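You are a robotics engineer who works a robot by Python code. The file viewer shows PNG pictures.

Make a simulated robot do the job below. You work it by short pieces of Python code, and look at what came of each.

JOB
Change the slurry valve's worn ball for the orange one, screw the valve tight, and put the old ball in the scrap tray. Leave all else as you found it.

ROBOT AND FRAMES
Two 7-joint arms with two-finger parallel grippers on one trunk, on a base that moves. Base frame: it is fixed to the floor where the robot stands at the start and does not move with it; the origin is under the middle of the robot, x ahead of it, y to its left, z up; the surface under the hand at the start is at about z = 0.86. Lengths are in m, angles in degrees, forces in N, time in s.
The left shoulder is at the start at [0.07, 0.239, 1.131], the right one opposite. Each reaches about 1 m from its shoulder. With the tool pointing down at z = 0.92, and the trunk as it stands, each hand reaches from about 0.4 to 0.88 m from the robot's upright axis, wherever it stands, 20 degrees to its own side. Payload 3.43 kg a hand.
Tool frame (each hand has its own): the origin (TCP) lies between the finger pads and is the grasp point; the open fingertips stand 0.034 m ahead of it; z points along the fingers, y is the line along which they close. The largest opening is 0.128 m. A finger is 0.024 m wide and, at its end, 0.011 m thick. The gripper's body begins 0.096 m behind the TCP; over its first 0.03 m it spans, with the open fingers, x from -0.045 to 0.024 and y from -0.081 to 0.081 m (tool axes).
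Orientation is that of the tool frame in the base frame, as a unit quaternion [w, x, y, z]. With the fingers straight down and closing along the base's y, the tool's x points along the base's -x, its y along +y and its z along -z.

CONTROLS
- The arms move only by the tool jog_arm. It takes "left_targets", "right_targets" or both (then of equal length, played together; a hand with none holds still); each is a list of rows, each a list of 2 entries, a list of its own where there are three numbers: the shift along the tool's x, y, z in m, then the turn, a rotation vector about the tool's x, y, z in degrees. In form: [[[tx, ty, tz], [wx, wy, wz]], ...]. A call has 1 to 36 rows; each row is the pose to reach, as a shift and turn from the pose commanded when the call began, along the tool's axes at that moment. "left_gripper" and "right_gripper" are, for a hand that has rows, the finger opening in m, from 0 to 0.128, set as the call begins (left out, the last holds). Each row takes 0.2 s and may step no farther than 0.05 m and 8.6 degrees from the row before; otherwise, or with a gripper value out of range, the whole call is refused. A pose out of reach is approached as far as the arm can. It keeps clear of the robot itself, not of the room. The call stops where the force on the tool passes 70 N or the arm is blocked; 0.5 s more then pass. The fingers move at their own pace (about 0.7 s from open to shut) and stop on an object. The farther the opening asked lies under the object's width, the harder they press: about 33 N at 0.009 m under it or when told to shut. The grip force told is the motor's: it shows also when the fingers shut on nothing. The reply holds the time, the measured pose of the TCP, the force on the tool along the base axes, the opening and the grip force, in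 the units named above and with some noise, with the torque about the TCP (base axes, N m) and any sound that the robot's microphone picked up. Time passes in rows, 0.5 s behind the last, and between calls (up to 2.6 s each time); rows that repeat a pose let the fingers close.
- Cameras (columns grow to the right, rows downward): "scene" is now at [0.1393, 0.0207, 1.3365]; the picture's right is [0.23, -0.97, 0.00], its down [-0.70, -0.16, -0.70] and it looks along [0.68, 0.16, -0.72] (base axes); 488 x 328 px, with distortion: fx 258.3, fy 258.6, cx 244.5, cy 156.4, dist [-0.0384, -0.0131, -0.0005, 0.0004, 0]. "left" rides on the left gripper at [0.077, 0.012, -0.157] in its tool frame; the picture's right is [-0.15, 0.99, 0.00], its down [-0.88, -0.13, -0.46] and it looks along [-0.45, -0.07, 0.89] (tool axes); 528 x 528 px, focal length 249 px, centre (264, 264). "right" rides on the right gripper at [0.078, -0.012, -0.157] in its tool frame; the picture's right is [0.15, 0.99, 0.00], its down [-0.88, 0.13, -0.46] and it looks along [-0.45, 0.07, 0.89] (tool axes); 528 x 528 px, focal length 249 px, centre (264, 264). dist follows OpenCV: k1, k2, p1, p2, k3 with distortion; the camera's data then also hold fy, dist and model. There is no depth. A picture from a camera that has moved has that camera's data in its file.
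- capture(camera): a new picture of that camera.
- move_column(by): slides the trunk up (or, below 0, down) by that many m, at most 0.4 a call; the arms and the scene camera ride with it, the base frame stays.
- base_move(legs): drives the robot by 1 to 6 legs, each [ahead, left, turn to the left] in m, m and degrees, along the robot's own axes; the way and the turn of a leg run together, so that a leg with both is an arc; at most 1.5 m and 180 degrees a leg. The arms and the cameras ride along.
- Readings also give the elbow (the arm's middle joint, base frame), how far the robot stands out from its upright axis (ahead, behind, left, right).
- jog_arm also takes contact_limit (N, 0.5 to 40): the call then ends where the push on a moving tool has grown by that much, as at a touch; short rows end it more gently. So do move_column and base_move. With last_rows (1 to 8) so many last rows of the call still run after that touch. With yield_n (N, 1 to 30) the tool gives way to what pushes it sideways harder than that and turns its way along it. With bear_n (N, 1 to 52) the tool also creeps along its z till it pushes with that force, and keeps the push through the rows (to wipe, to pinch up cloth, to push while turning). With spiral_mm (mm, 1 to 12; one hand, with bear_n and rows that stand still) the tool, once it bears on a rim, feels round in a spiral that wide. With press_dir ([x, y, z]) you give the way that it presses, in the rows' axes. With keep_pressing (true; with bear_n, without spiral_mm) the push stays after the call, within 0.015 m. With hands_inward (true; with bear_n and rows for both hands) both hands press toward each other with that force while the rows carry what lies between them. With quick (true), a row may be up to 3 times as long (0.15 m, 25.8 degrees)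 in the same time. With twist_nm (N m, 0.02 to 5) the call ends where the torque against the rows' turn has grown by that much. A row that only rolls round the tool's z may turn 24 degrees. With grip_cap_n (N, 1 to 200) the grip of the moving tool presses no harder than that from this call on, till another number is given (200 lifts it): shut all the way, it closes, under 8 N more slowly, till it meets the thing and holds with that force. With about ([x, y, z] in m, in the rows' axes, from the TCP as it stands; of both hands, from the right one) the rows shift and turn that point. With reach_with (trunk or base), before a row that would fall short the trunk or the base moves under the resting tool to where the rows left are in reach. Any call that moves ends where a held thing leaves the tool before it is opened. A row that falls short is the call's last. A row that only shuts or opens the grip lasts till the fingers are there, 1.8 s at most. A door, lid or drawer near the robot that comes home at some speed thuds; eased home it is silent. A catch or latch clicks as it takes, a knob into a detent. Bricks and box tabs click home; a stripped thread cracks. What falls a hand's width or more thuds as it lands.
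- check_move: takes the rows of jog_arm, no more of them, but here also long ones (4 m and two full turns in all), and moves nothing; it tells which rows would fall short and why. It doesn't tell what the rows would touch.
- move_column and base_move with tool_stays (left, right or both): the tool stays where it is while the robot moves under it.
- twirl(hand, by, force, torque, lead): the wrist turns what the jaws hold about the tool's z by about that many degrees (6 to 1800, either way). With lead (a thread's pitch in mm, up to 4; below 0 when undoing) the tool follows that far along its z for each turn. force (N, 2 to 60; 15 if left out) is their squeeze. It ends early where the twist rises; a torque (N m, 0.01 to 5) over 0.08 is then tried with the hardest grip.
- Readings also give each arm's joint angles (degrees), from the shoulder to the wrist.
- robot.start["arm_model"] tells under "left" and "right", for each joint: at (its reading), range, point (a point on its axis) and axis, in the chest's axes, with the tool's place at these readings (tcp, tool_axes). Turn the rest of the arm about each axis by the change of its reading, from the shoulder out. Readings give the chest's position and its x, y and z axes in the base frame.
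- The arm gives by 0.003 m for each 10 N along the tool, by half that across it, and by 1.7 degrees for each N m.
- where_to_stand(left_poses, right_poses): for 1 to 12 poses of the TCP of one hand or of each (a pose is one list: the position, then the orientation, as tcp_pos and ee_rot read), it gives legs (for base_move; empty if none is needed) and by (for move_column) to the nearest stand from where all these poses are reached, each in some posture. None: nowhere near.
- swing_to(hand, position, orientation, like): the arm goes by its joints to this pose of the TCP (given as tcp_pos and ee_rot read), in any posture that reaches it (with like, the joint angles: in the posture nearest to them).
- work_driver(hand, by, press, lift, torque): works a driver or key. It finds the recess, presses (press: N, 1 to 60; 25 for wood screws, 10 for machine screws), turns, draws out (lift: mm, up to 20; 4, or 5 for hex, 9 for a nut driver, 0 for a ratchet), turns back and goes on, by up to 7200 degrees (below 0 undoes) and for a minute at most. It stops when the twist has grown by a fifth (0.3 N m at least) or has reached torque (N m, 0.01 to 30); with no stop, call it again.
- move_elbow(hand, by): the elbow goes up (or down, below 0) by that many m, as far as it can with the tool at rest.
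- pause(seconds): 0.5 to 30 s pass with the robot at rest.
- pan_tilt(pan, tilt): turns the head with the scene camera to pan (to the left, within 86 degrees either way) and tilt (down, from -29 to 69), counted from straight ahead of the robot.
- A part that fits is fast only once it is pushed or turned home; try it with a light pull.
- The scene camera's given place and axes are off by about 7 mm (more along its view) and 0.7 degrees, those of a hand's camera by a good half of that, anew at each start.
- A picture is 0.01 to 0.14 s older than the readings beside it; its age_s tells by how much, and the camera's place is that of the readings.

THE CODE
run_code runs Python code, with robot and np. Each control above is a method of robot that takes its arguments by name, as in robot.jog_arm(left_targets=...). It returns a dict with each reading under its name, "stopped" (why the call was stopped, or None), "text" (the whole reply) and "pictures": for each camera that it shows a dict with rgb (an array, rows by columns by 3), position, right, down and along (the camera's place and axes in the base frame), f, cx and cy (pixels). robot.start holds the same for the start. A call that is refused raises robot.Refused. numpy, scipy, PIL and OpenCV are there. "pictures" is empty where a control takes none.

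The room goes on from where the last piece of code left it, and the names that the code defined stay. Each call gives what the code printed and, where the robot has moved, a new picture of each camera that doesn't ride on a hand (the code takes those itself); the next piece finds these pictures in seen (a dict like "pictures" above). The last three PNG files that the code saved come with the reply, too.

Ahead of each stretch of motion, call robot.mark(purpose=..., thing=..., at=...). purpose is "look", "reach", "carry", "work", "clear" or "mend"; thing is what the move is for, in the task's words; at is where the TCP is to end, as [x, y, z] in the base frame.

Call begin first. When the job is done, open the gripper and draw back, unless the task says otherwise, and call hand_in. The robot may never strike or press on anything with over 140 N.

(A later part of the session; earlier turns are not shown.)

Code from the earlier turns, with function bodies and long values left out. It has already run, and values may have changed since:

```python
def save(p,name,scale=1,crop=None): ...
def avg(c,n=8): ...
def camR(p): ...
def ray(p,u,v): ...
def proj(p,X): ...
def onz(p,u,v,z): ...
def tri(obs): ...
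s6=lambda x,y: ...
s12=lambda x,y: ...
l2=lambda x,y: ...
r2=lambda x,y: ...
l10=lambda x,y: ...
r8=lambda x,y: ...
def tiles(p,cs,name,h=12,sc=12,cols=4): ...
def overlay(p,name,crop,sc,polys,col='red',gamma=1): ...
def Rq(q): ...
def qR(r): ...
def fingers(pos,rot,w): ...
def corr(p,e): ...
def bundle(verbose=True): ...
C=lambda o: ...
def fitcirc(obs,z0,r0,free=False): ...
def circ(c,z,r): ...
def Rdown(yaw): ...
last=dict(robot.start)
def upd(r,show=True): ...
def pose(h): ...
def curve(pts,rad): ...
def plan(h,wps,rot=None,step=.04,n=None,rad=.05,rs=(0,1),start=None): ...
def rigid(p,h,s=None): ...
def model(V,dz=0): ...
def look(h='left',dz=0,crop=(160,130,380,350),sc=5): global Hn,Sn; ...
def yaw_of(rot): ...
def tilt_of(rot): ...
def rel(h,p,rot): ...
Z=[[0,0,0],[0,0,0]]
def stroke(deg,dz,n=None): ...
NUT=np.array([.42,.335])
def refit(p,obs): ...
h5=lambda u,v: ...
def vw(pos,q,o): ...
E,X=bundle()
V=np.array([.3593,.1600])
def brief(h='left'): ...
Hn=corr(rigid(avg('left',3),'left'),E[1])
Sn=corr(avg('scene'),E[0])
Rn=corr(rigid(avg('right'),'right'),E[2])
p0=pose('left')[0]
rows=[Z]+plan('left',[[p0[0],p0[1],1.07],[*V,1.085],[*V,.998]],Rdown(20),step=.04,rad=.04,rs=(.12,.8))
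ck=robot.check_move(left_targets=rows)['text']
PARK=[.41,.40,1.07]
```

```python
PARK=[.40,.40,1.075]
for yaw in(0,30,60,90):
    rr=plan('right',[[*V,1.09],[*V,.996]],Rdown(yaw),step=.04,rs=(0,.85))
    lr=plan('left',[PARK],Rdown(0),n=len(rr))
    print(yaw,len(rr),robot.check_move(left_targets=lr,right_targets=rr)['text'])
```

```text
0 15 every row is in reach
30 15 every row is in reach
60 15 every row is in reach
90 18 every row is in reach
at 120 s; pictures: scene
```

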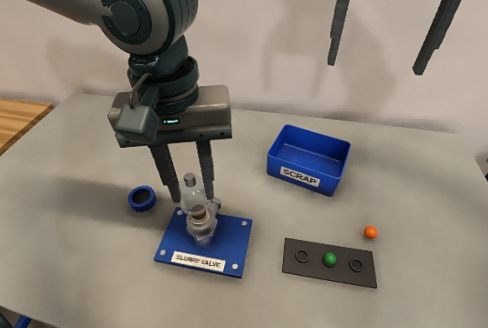

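```python
rr=plan('right',[[*V,1.085],[*V,1.035]],Rdown(35),step=.04,rs=(0,.85))
lr=plan('left',[PARK],Rdown(0),n=len(rr)-3);lr+=[lr[-1]]*3
ck=robot.check_move(left_targets=lr,right_targets=rr)['text'];print(ck)
robot.mark(purpose='reach',thing="worn ball",at=[float(V[0]),float(V[1]),.996])
if ck.startswith('every'):
    r=upd(robot.jog_arm(left_targets=lr,right_targets=rr,right_gripper=.05),False);brief();brief('right')
def sph(p,c,r):
    c=np.array(c);d=c-p['position'];d/=np.linalg.norm(d);a=np.cross(d,[1,0,0]);a/=np.linalg.norm(a);b=np.cross(d,a)
    t=np.linspace(0,2*np.pi,49)[:,None];return c+r*(np.cos(t)*a+np.sin(t)*b)
def grab():
    global Ln,Rn,Sn
    Ln=corr(rigid(avg('left',4),'left'),E[1]);Sn=corr(avg('scene',4),E[0]);Rn=corr(rigid(avg('right',4),'right'),E[2])
def around(p,name,c,h,polys,size=960,gamma=.75):
    u,v=proj(p,c)[0].round().astype(int);overlay(p,name,(u-h,v-h,u+h,v+h),size/(2*h),polys,gamma=gamma);print(name,'origin',u-h,v-h,'scale',size/(2*h))
def FG(h):return fingers(last[h+'_tcp_pos'],last[h+'_ee_rot'],last[h+'_width'])
B=[circ(X[k],X[k][2],.005) for k in X if k[:2]=='b_']
BALL=np.array([*V,.968])
grab()
for p,n,h in((Ln,'l.png',40),(Sn,'s.png',40),(Rn,'r.png',96)):
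    around(p,n,BALL,h,[sph(p,BALL,.0127),circ(V,.958,.016)]+B+FG('right'))
```

```text
every row is in reach
123.7 None [0.401, 0.4016, 1.0746] yaw 0.0 tilt [-0.11  0.11] F [0.6, 1.0, -0.3] T [-0.02, 0.01, 0.0] w 0.0396 22.2 [-36.6, 106.7, 60.7, 127.6, 114.6, -99.4, 52.4]
["left joints allow a turn about the tool's z of: [220.0, -120.0]", "right joints allow a turn about the tool's z of: [240.0, -70.0]"]
123.7 None [0.358, 0.16, 1.0368] yaw 34.9 tilt [-0.14  0.07] F [0.8, 0.6, 1.1] T [-0.02, -0.03, 0.02] w 0.0504 0.1 [111.1, -6.0, -85.3, 107.8, -69.4, 85.8, -101.0]
["left joints allow a turn about the tool's z of: [220.0, -120.0]", "right joints allow a turn about the tool's z of: [240.0, -70.0]"]
l.png origin -5 176 scale 12.0
s.png origin 160 171 scale 12.0
r.png origin 169 137 scale 5.0
at 124 s; pictures: scene, l.png, s.png, r.png
```

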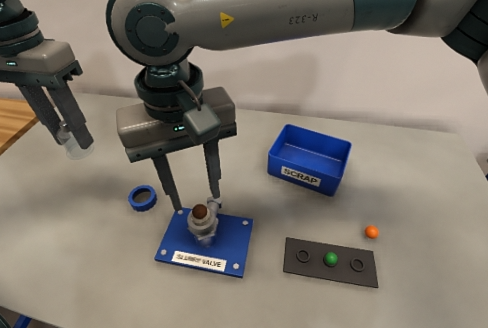

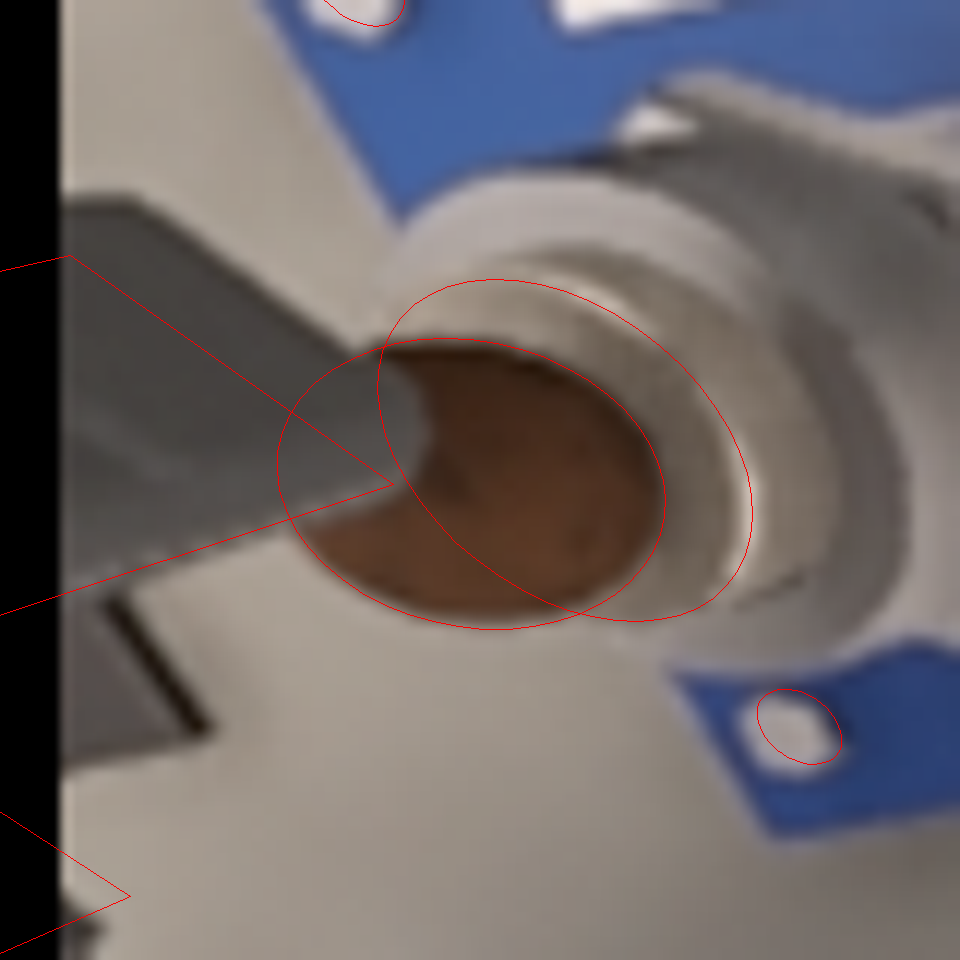

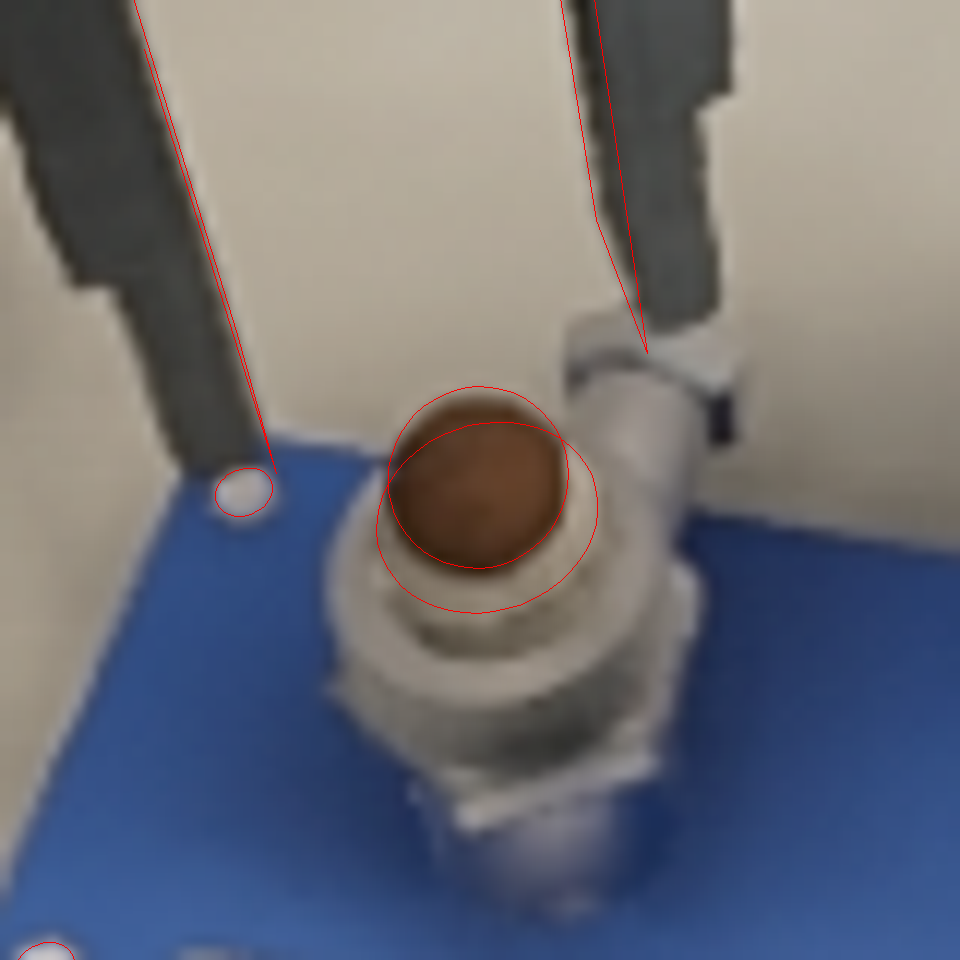

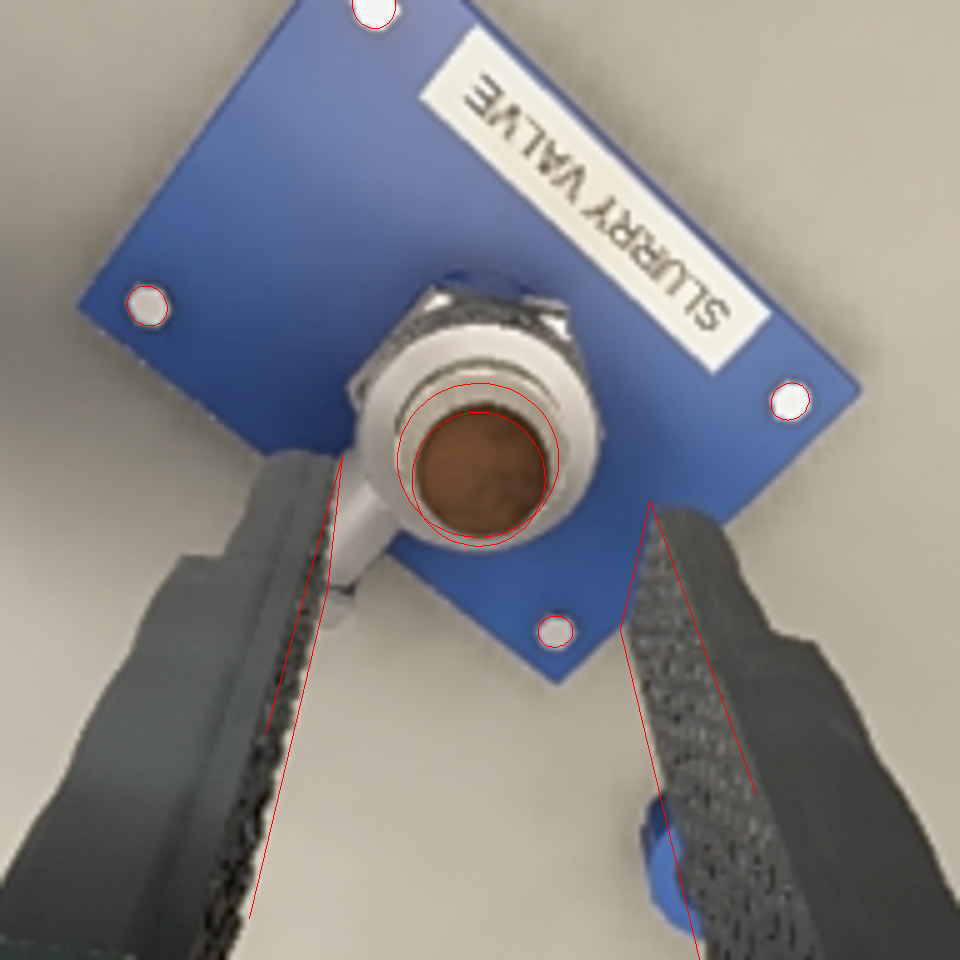

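```python
rr=plan('right',[[*V,.995]],Rdown(35),step=.016)
r=upd(robot.jog_arm(right_targets=rr),False);brief('right')
if abs(last['right_tcp_pos'][2]-.9945)<.0021 and abs(last['right_force'][2])<3:
    r=upd(robot.jog_arm(right_targets=[Z],right_gripper=0,grip_cap_n=20),False);brief('right')
BALL=np.array([*V,.967]);grab()
for p,n,h in((Ln,'l.png',40),(Sn,'s.png',40),(Rn,'r.png',64)):
    around(p,n,BALL,h,[sph(p,BALL,.0127),circ(V,.958,.016)]+B+FG('right'))
```

```text
124.9 None [0.3596, 0.1599, 0.9943] yaw 34.9 tilt [ 0.4  -0.12] F [0.3, -0.3, 1.1] T [-0.06, -0.03, 0.03] w 0.0504 0.1 [108.4, -6.5, -89.4, 110.0, -73.7, 82.5, -99.4]
["right joints allow a turn about the tool's z of: [230.0, -70.0]"]
126.1 None [0.3596, 0.16, 0.9947] yaw 34.9 tilt [ 0.18 -0.18] F [0.1, -0.7, 0.4] T [0.0, 0.01, 0.02] w 0.0246 14.4 [108.3, -6.6, -89.4, 109.8, -73.5, 82.7, -99.6]
['left_mean force: [-0.28, -0.18, -0.55]', 'right_mean force: [-0.16, 0.0, 0.06]', "right joints allow a turn about the tool's z of: [230.0, -70.0]"]
l.png origin -4 176 scale 12.0
s.png origin 160 171 scale 12.0
r.png origin 203 185 scale 7.5
at 126 s; pictures: scene, l.png, s.png, r.png
```

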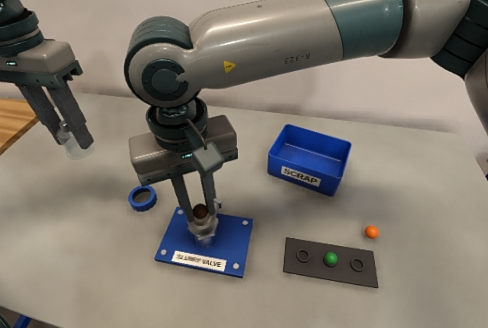

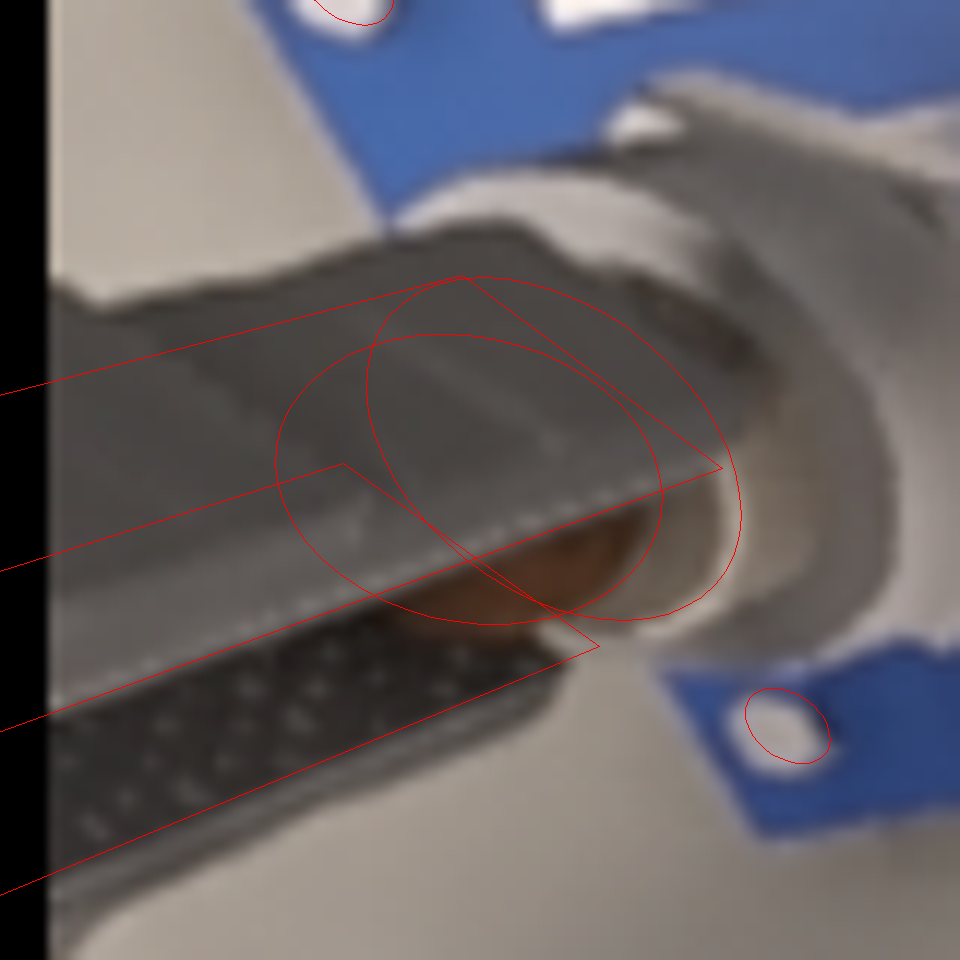

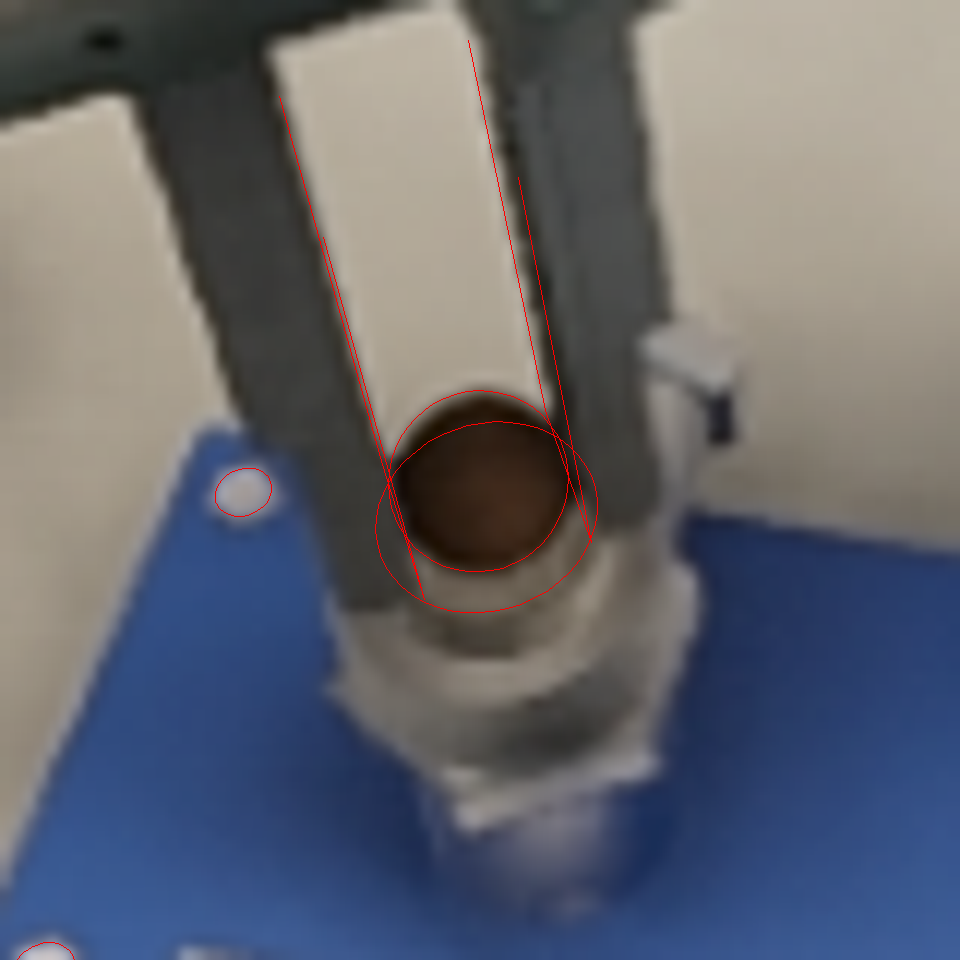

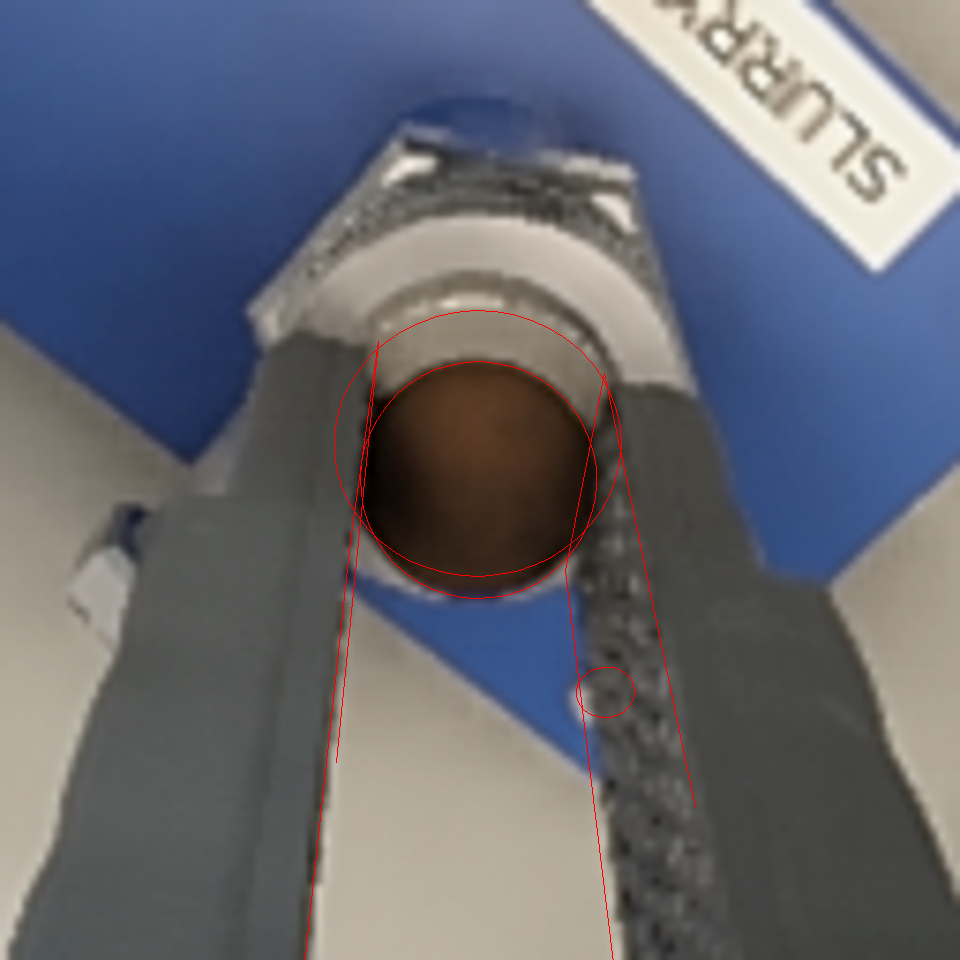

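```python
st_ball=dict(last);R_ball=Rn
TR=np.array([.600,-.023])
robot.mark(purpose='carry',thing="worn ball",at=[.600,-.023,.904])
p0=pose('right')[0]
rr=plan('right',[[p0[0],p0[1],1.04],[*TR,1.02],[*TR,.904]],Rdown(5),step=.038,rad=.04,rs=(.08,.8))
ck=robot.check_move(right_targets=rr)['text'];print(len(rr),ck)
if ck.startswith('every'):
    r=upd(robot.jog_arm(right_targets=rr),False);brief('right')
grab()
around(Ln,'l.png',BALL,40,[]);around(Sn,'s.png',BALL,40,[]);save(Rn,'r.png',2)
```

```text
16 every row is in reach
129.8 None [0.6006, -0.0226, 0.9049] yaw 4.9 tilt [-0.01  0.23] F [1.5, -0.2, 0.1] T [0.01, -0.02, -0.03] w 0.0248 19.5 [97.7, 18.0, -99.6, 95.2, -83.5, 82.0, -108.8]
["right joints allow a turn about the tool's z of: [300.0, -60.0]"]
l.png origin -4 176 scale 12.0
s.png origin 159 171 scale 12.0
at 130 s; pictures: scene, l.png, s.png, r.png
```

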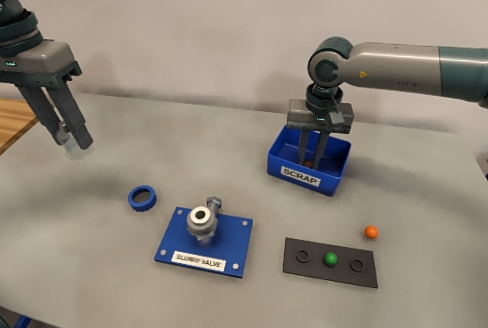

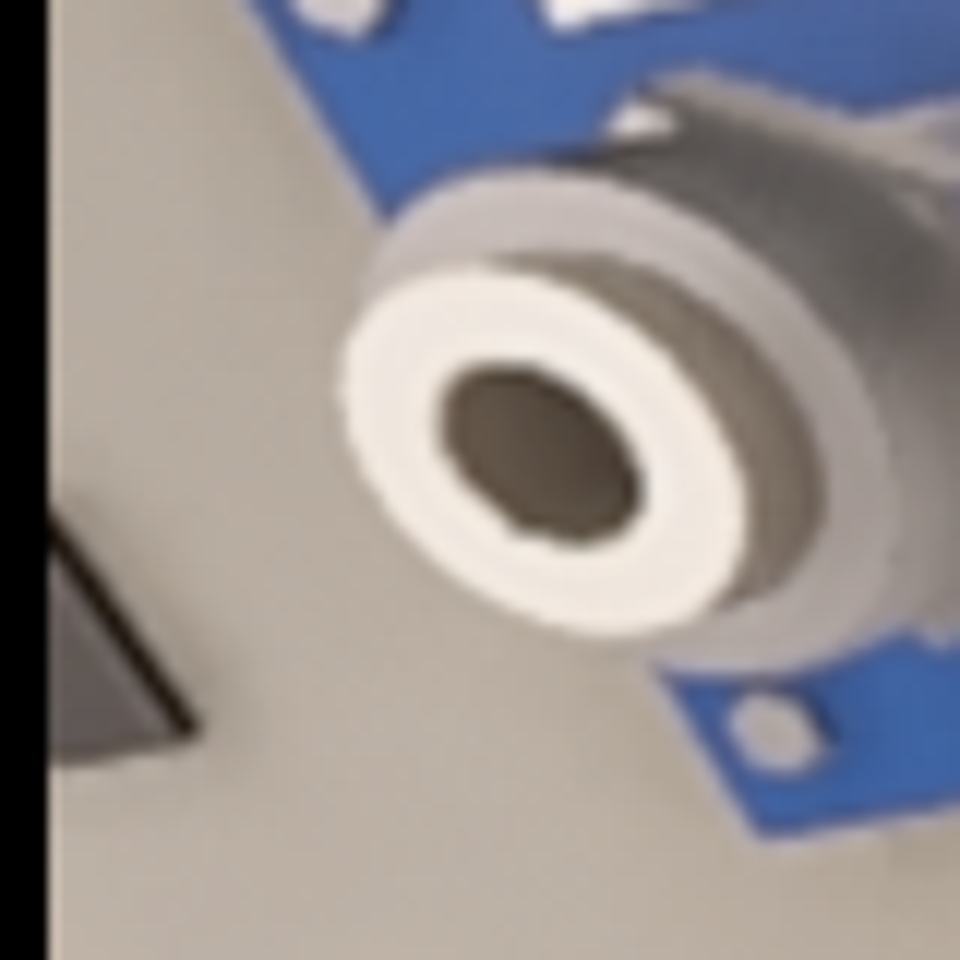

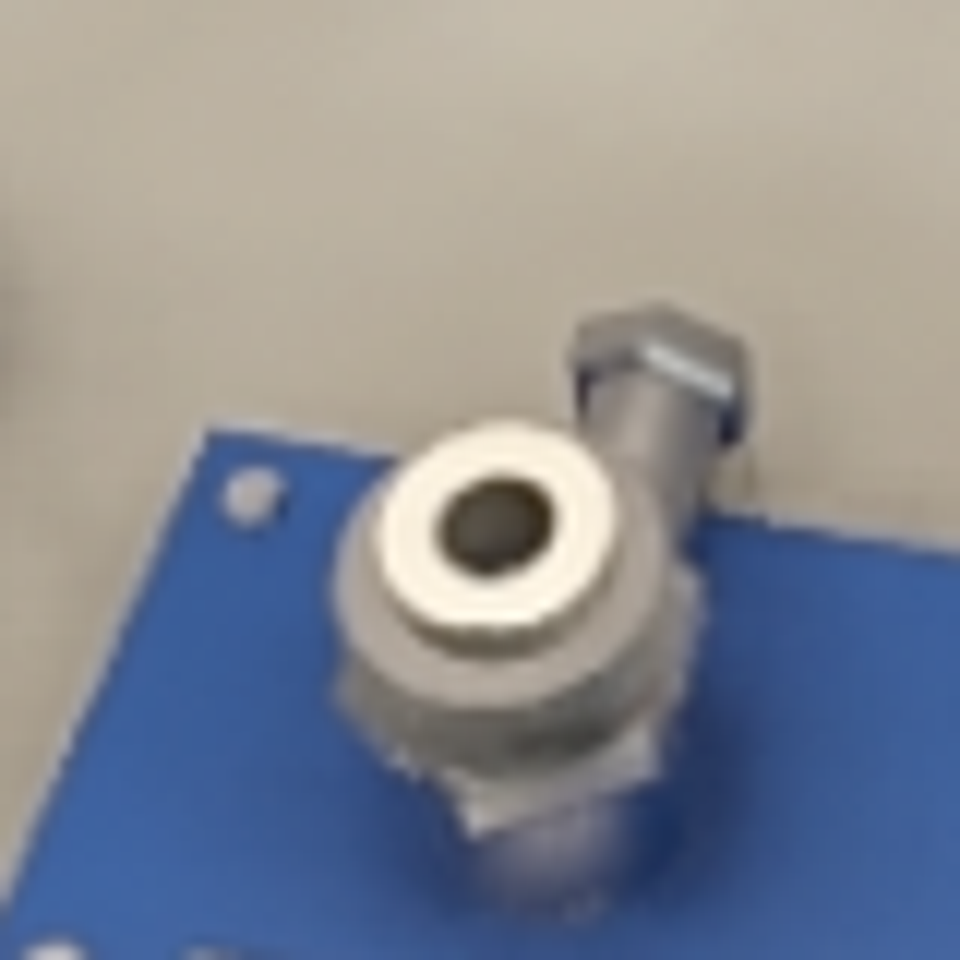

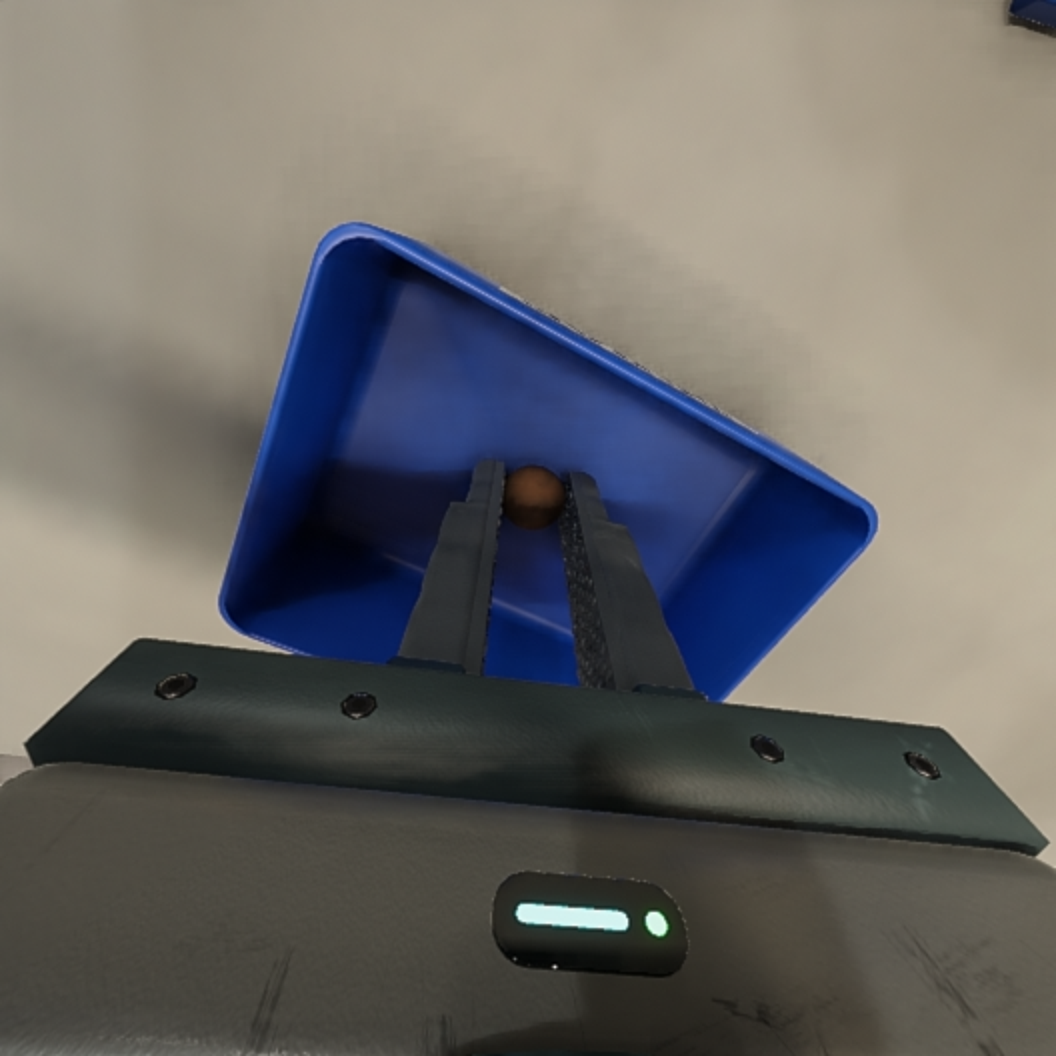

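```python
OB=np.array([.443,-.1622,.8718])
robot.mark(purpose='clear',thing="worn ball",at=[float(a) for a in pose('right')[0]])
r=upd(robot.jog_arm(right_targets=[Z],right_gripper=.05),False);brief('right')
robot.mark(purpose='reach',thing="orange ball",at=[.443,-.162,.899])
p0=pose('right')[0]
rr=plan('right',[[p0[0],p0[1],1.005],[*OB[:2],.99],[*OB[:2],.935]],Rdown(0),step=.04,rad=.04,rs=(.08,.8))
ck=robot.check_move(right_targets=rr)['text'];print(len(rr),ck)
if ck.startswith('every'):
    r=upd(robot.jog_arm(right_targets=rr),False);brief('right')
grab()
for p,n,h in((Sn,'s.png',40),(Rn,'r.png',64)):
    around(p,n,OB,h,[sph(p,OB,.0127)]+FG('right'))
```

```text
130.3 None [0.6002, -0.0218, 0.9031] yaw 4.9 tilt [-0.12  0.22] F [-0.2, 0.4, 1.0] T [0.0, 0.02, 0.02] w 0.0502 0.0 [97.6, 18.0, -99.7, 95.2, -83.5, 82.0, -108.8]
['left_mean force: [-0.02, 0.23, -0.5]', 'right_mean force: [0.05, -0.35, 0.28]', "right joints allow a turn about the tool's z of: [300.0, -60.0]"]
12 every row is in reach
133.2 None [0.4457, -0.1621, 0.9342] yaw 0.5 tilt [-0.11 -0.  ] F [-0.1, -0.5, -0.6] T [-0.02, 0.0, -0.01] w 0.0502 0.1 [103.4, 41.2, -99.4, 131.7, -82.9, 83.0, -91.2]
["right joints allow a turn about the tool's z of: [260.0, -80.0]"]
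s.png origin 331 192 scale 12.0
r.png origin 202 168 scale 7.5
at 133 s; pictures: scene, s.png, r.png
```

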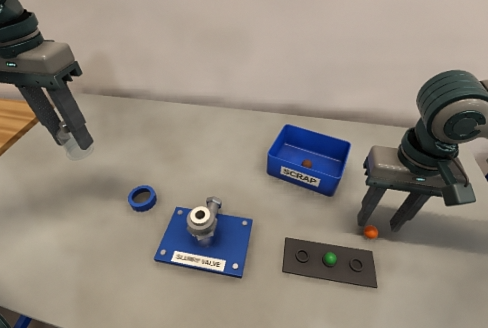

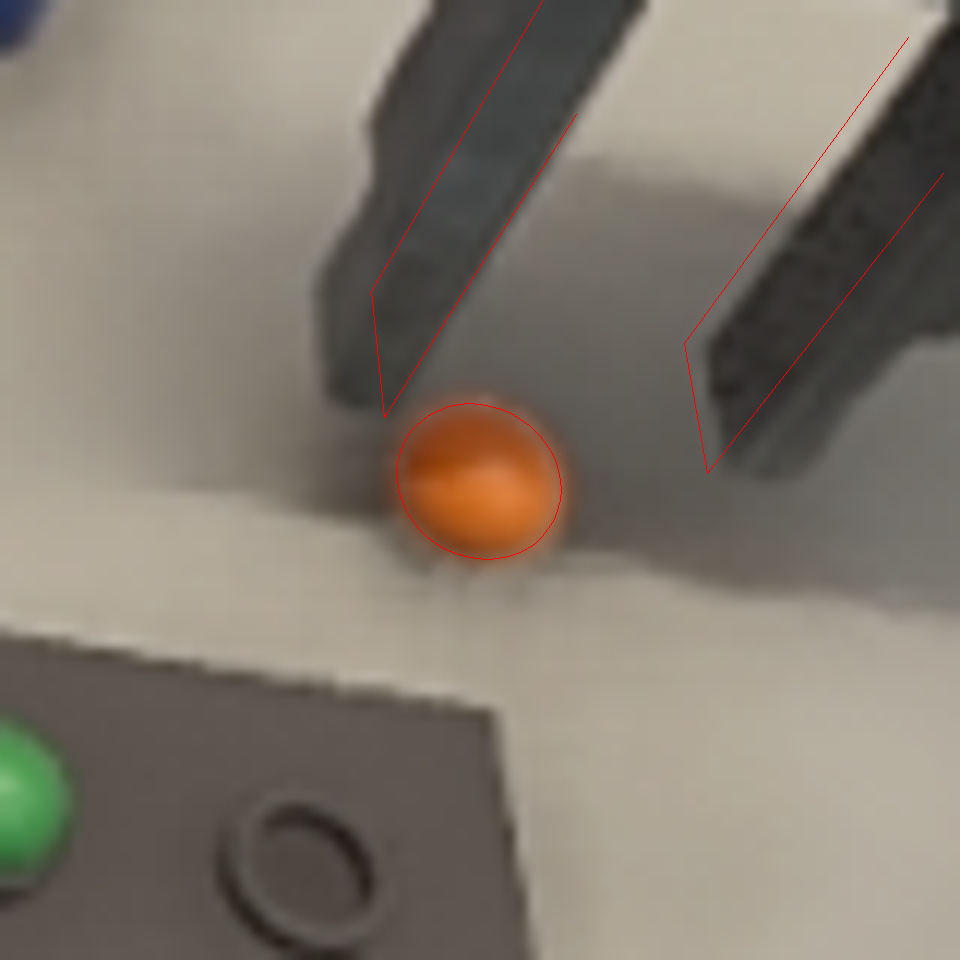

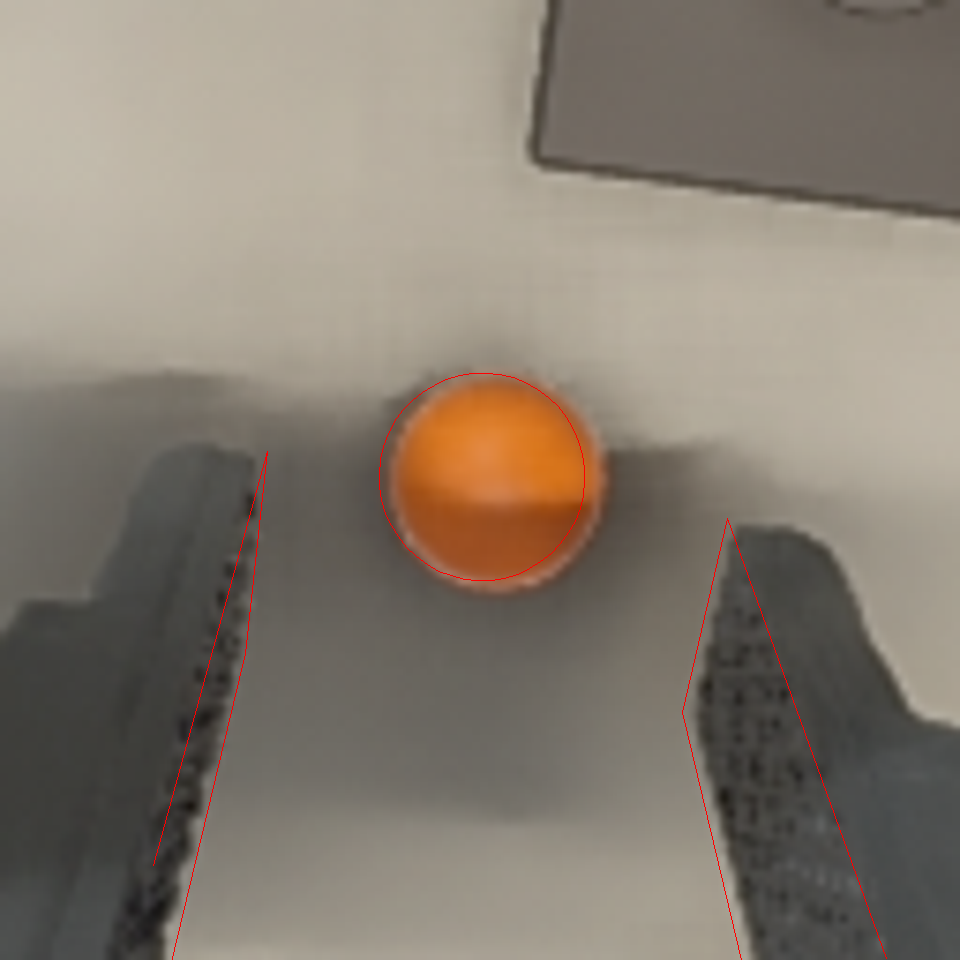

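```python
OB=onz(Rn,202+497/7.5,168+481/7.5,.872);print(OB)
rr=plan('right',[[*OB[:2],.899]],Rdown(0.5),step=.016)
r=upd(robot.jog_arm(right_targets=rr),False);brief('right')
if abs(last['right_tcp_pos'][2]-.899)<.0021 and abs(last['right_force'][2])<3:
    r=upd(robot.jog_arm(right_targets=[Z],right_gripper=0,grip_cap_n=20),False);brief('right')
grab()
for p,n,h in((Sn,'s.png',40),(Rn,'r.png',64)):
    around(p,n,OB,h,[sph(p,OB,.0127)]+FG('right'))
```

```text
[ 0.44308123 -0.16031293  0.872     ]
134.3 None [0.442, -0.1623, 0.8993] yaw 0.5 tilt [-0.11 -0.12] F [0.2, -0.3, 0.2] T [-0.05, -0.01, 0.01] w 0.0502 0.2 [99.6, 41.1, -101.2, 132.6, -88.1, 81.5, -89.8]
["right joints allow a turn about the tool's z of: [260.0, -80.0]"]
135.4 None [0.4419, -0.1619, 0.8989] yaw 0.5 tilt [ 0.   -0.11] F [-0.1, 0.7, 0.0] T [-0.03, -0.02, -0.02] w 0.0243 14.0 [99.6, 41.0, -101.2, 132.7, -88.3, 81.6, -89.6]
['left_mean force: [0.15, 0.13, -0.12]', 'right_mean force: [-0.17, -0.08, -0.06]', "right joints allow a turn about the tool's z of: [260.0, -80.0]"]
s.png origin 330 192 scale 12.0
r.png origin 204 187 scale 7.5
at 135 s; pictures: scene, s.png, r.png
```

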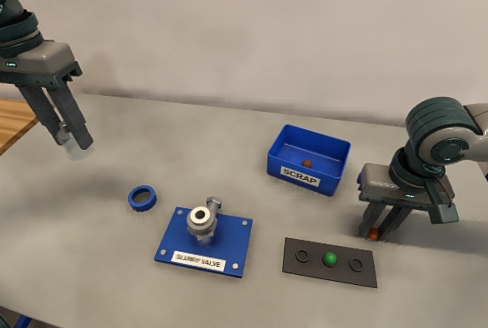

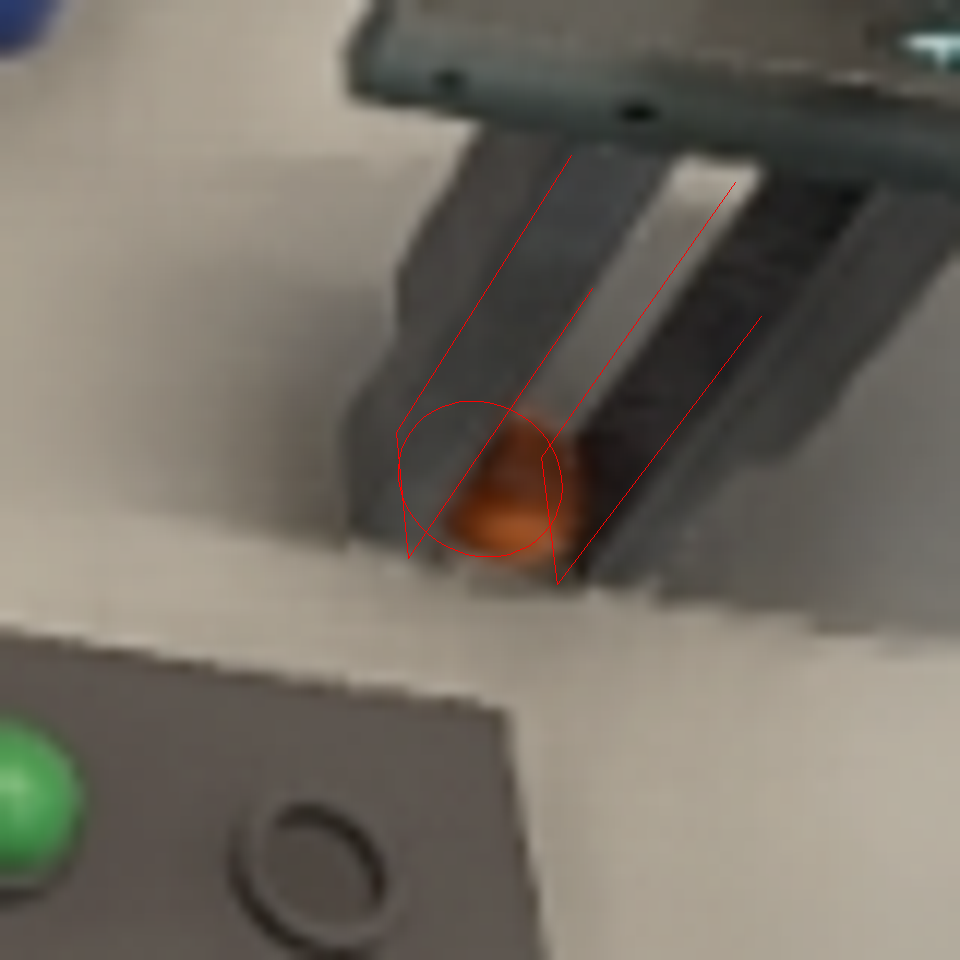

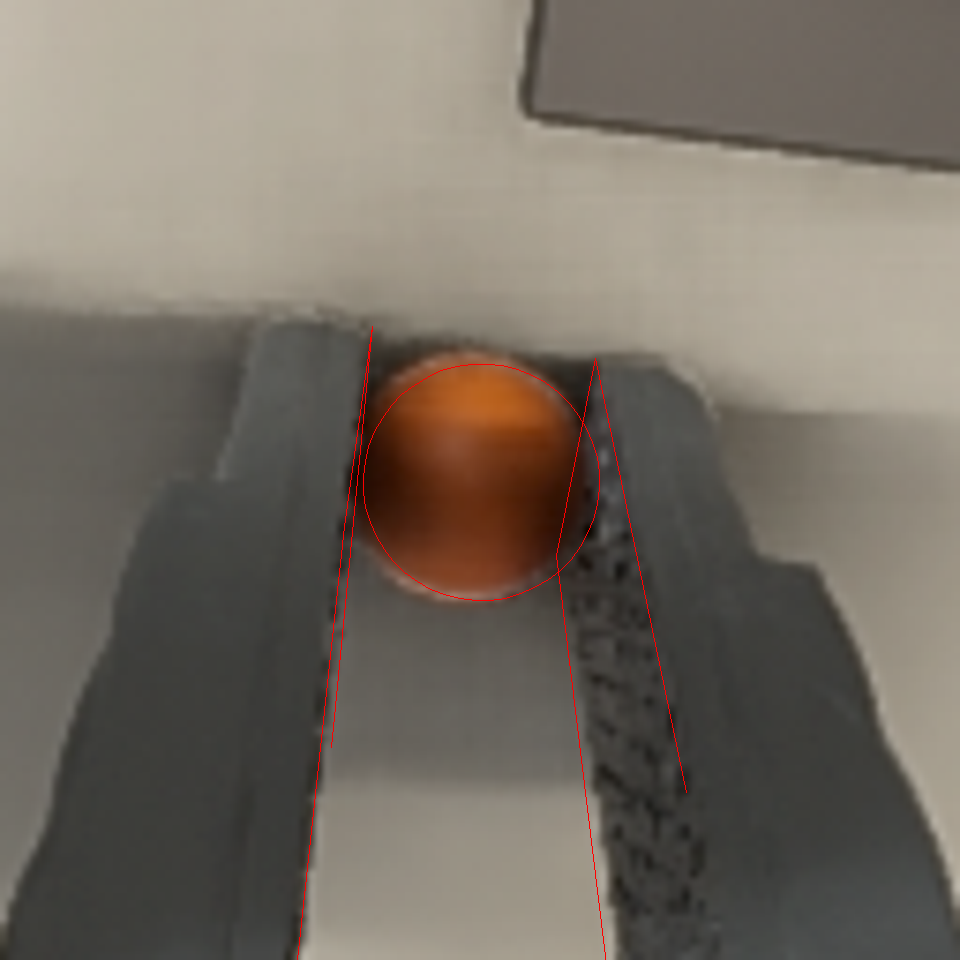

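```python
robot.mark(purpose='carry',thing="orange ball",at=[.359,.1595,.9945])
p0=pose('right')[0];VB=np.array([.3588,.1594])
rr=plan('right',[[p0[0],p0[1],.97],[.385,.06,1.04],[*VB,1.04],[*VB,1.004]],Rdown(35),step=.038,rad=.04,rs=(.08,.85))
ck=robot.check_move(right_targets=rr)['text'];print(len(rr),ck)
if ck.startswith('every'):
    r=upd(robot.jog_arm(right_targets=rr),False);brief('right')
grab()
for p,n,h in((Ln,'l.png',40),(Sn,'s.png',40),(Rn,'r.png',64)):
    around(p,n,BALL,h,[sph(p,[*V,last['right_tcp_pos'][2]-.0272],.0127),circ(V,.957,.0165)]+B)
```

```text
15 every row is in reach
138.9 None [0.3627, 0.1596, 1.0046] yaw 34.9 tilt [0.22 0.07] F [0.8, -0.3, 0.8] T [-0.03, 0.01, 0.01] w 0.0244 18.9 [109.2, -6.1, -88.8, 109.6, -72.7, 82.9, -100.0]
["right joints allow a turn about the tool's z of: [230.0, -70.0]"]
l.png origin -4 176 scale 12.0
s.png origin 160 171 scale 12.0
r.png origin 205 178 scale 7.5
at 139 s; pictures: scene, l.png, s.png, r.png
```

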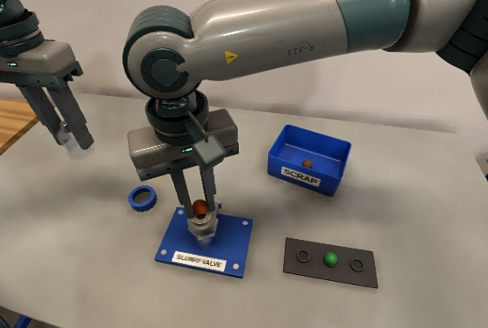

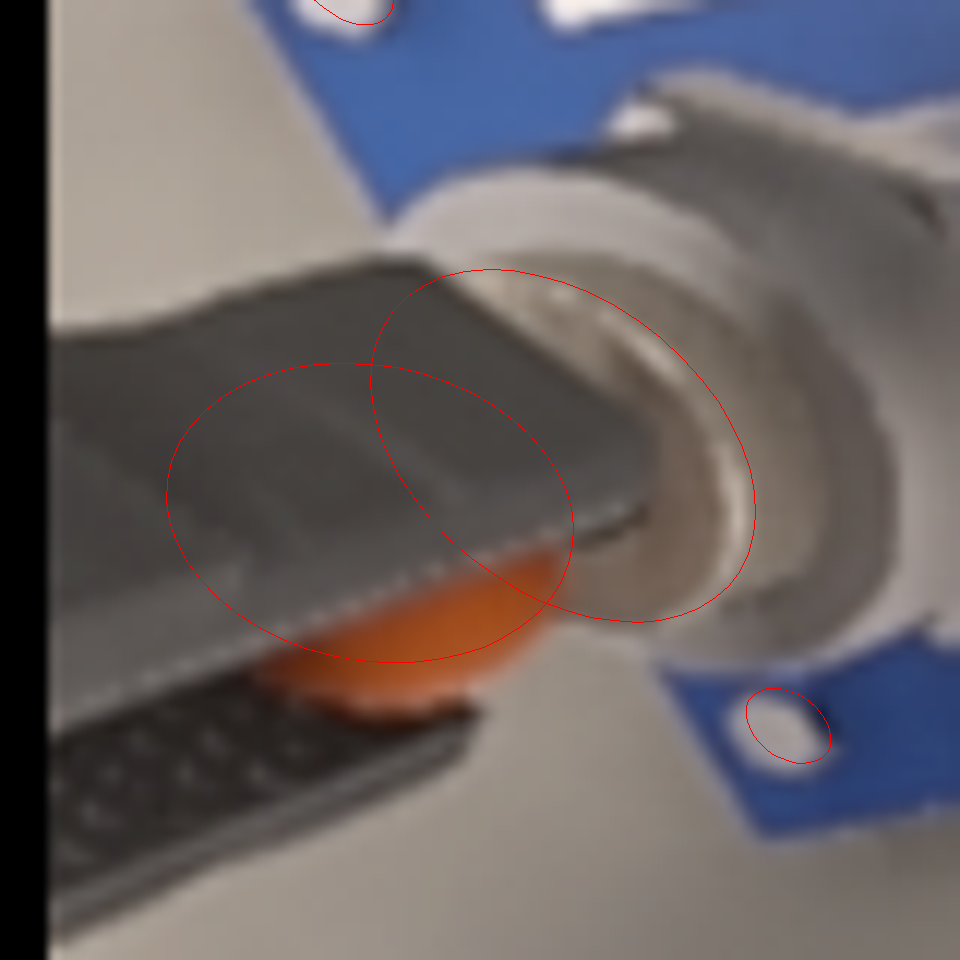

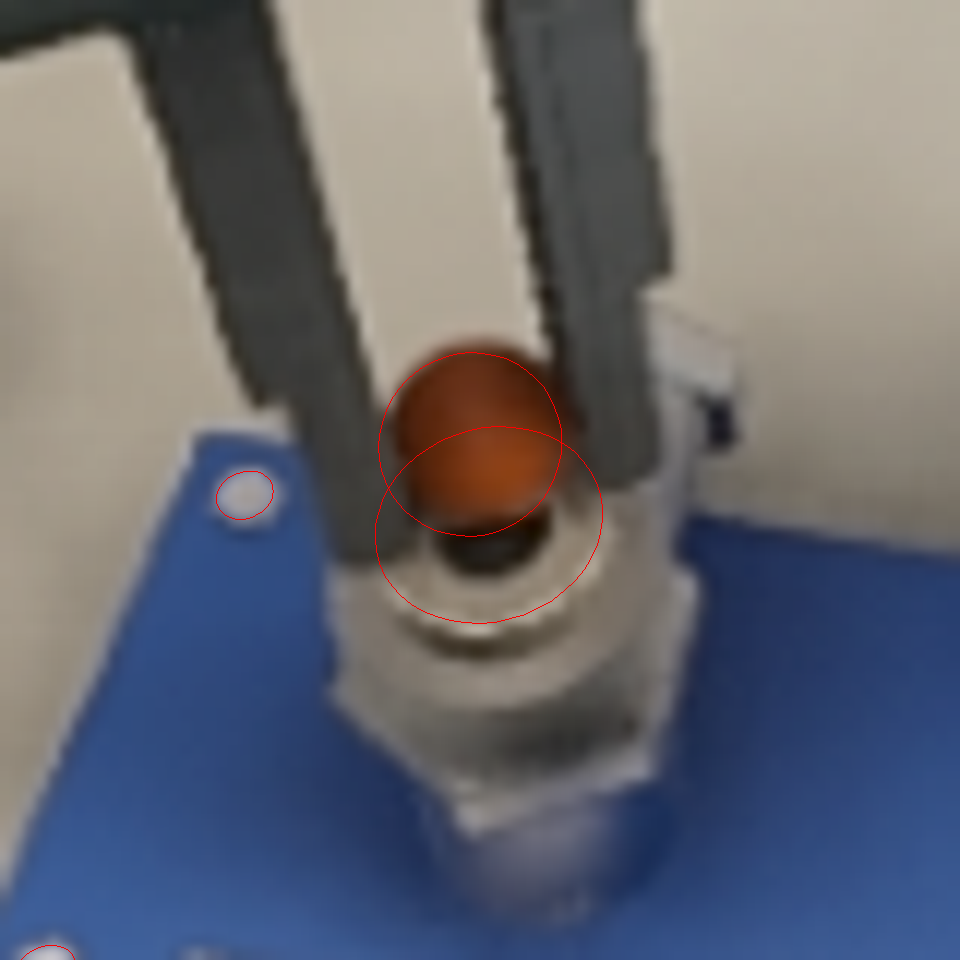

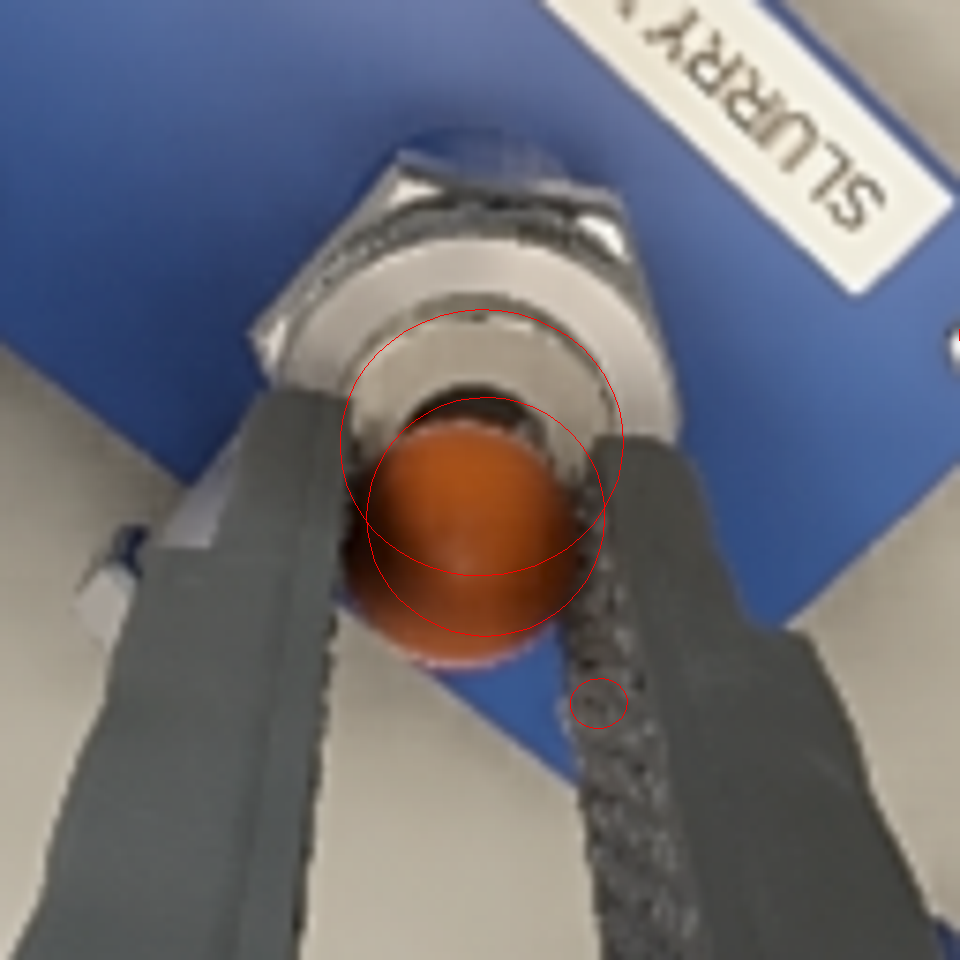

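```python
rr=[rel('right',[.3600,.1596,1.001],Rdown(35))]+[rel('right',[.3593,.1596,z],Rdown(35)) for z in(.998,.996,.9945,.9935)]
r=upd(robot.jog_arm(right_targets=rr,contact_limit=3),False);brief('right')
grab()
for p,n,h in((Ln,'l.png',40),(Sn,'s.png',40),(Rn,'r.png',64)):
    around(p,n,BALL,h,[sph(p,BALL,.0127),circ(V,.957,.0165)]+B)
```

```text
140.5 stopped in row 5 (right hand): the force on the tool changed by as much as was asked; the commanded pose now lies on the row's line, as far along as the tool got [0.3565, 0.1593, 0.9954] yaw 34.9 tilt [ 0.25 -0.04] F [-0.4, 0.4, 0.5] T [0.01, 0.03, -0.04] w 0.0244 19.3 [108.6, -6.5, -89.4, 110.5, -73.6, 82.3, -98.9]
["right joints allow a turn about the tool's z of: [230.0, -70.0]", "stopped in row 5 (right hand): the force on the tool changed by as much as was asked; the commanded pose now lies on the row's line, as far along as the tool got"]
l.png origin -4 176 scale 12.0
s.png origin 160 171 scale 12.0
r.png origin 201 188 scale 7.5
at 141 s; pictures: scene, l.png, s.png, r.png
```

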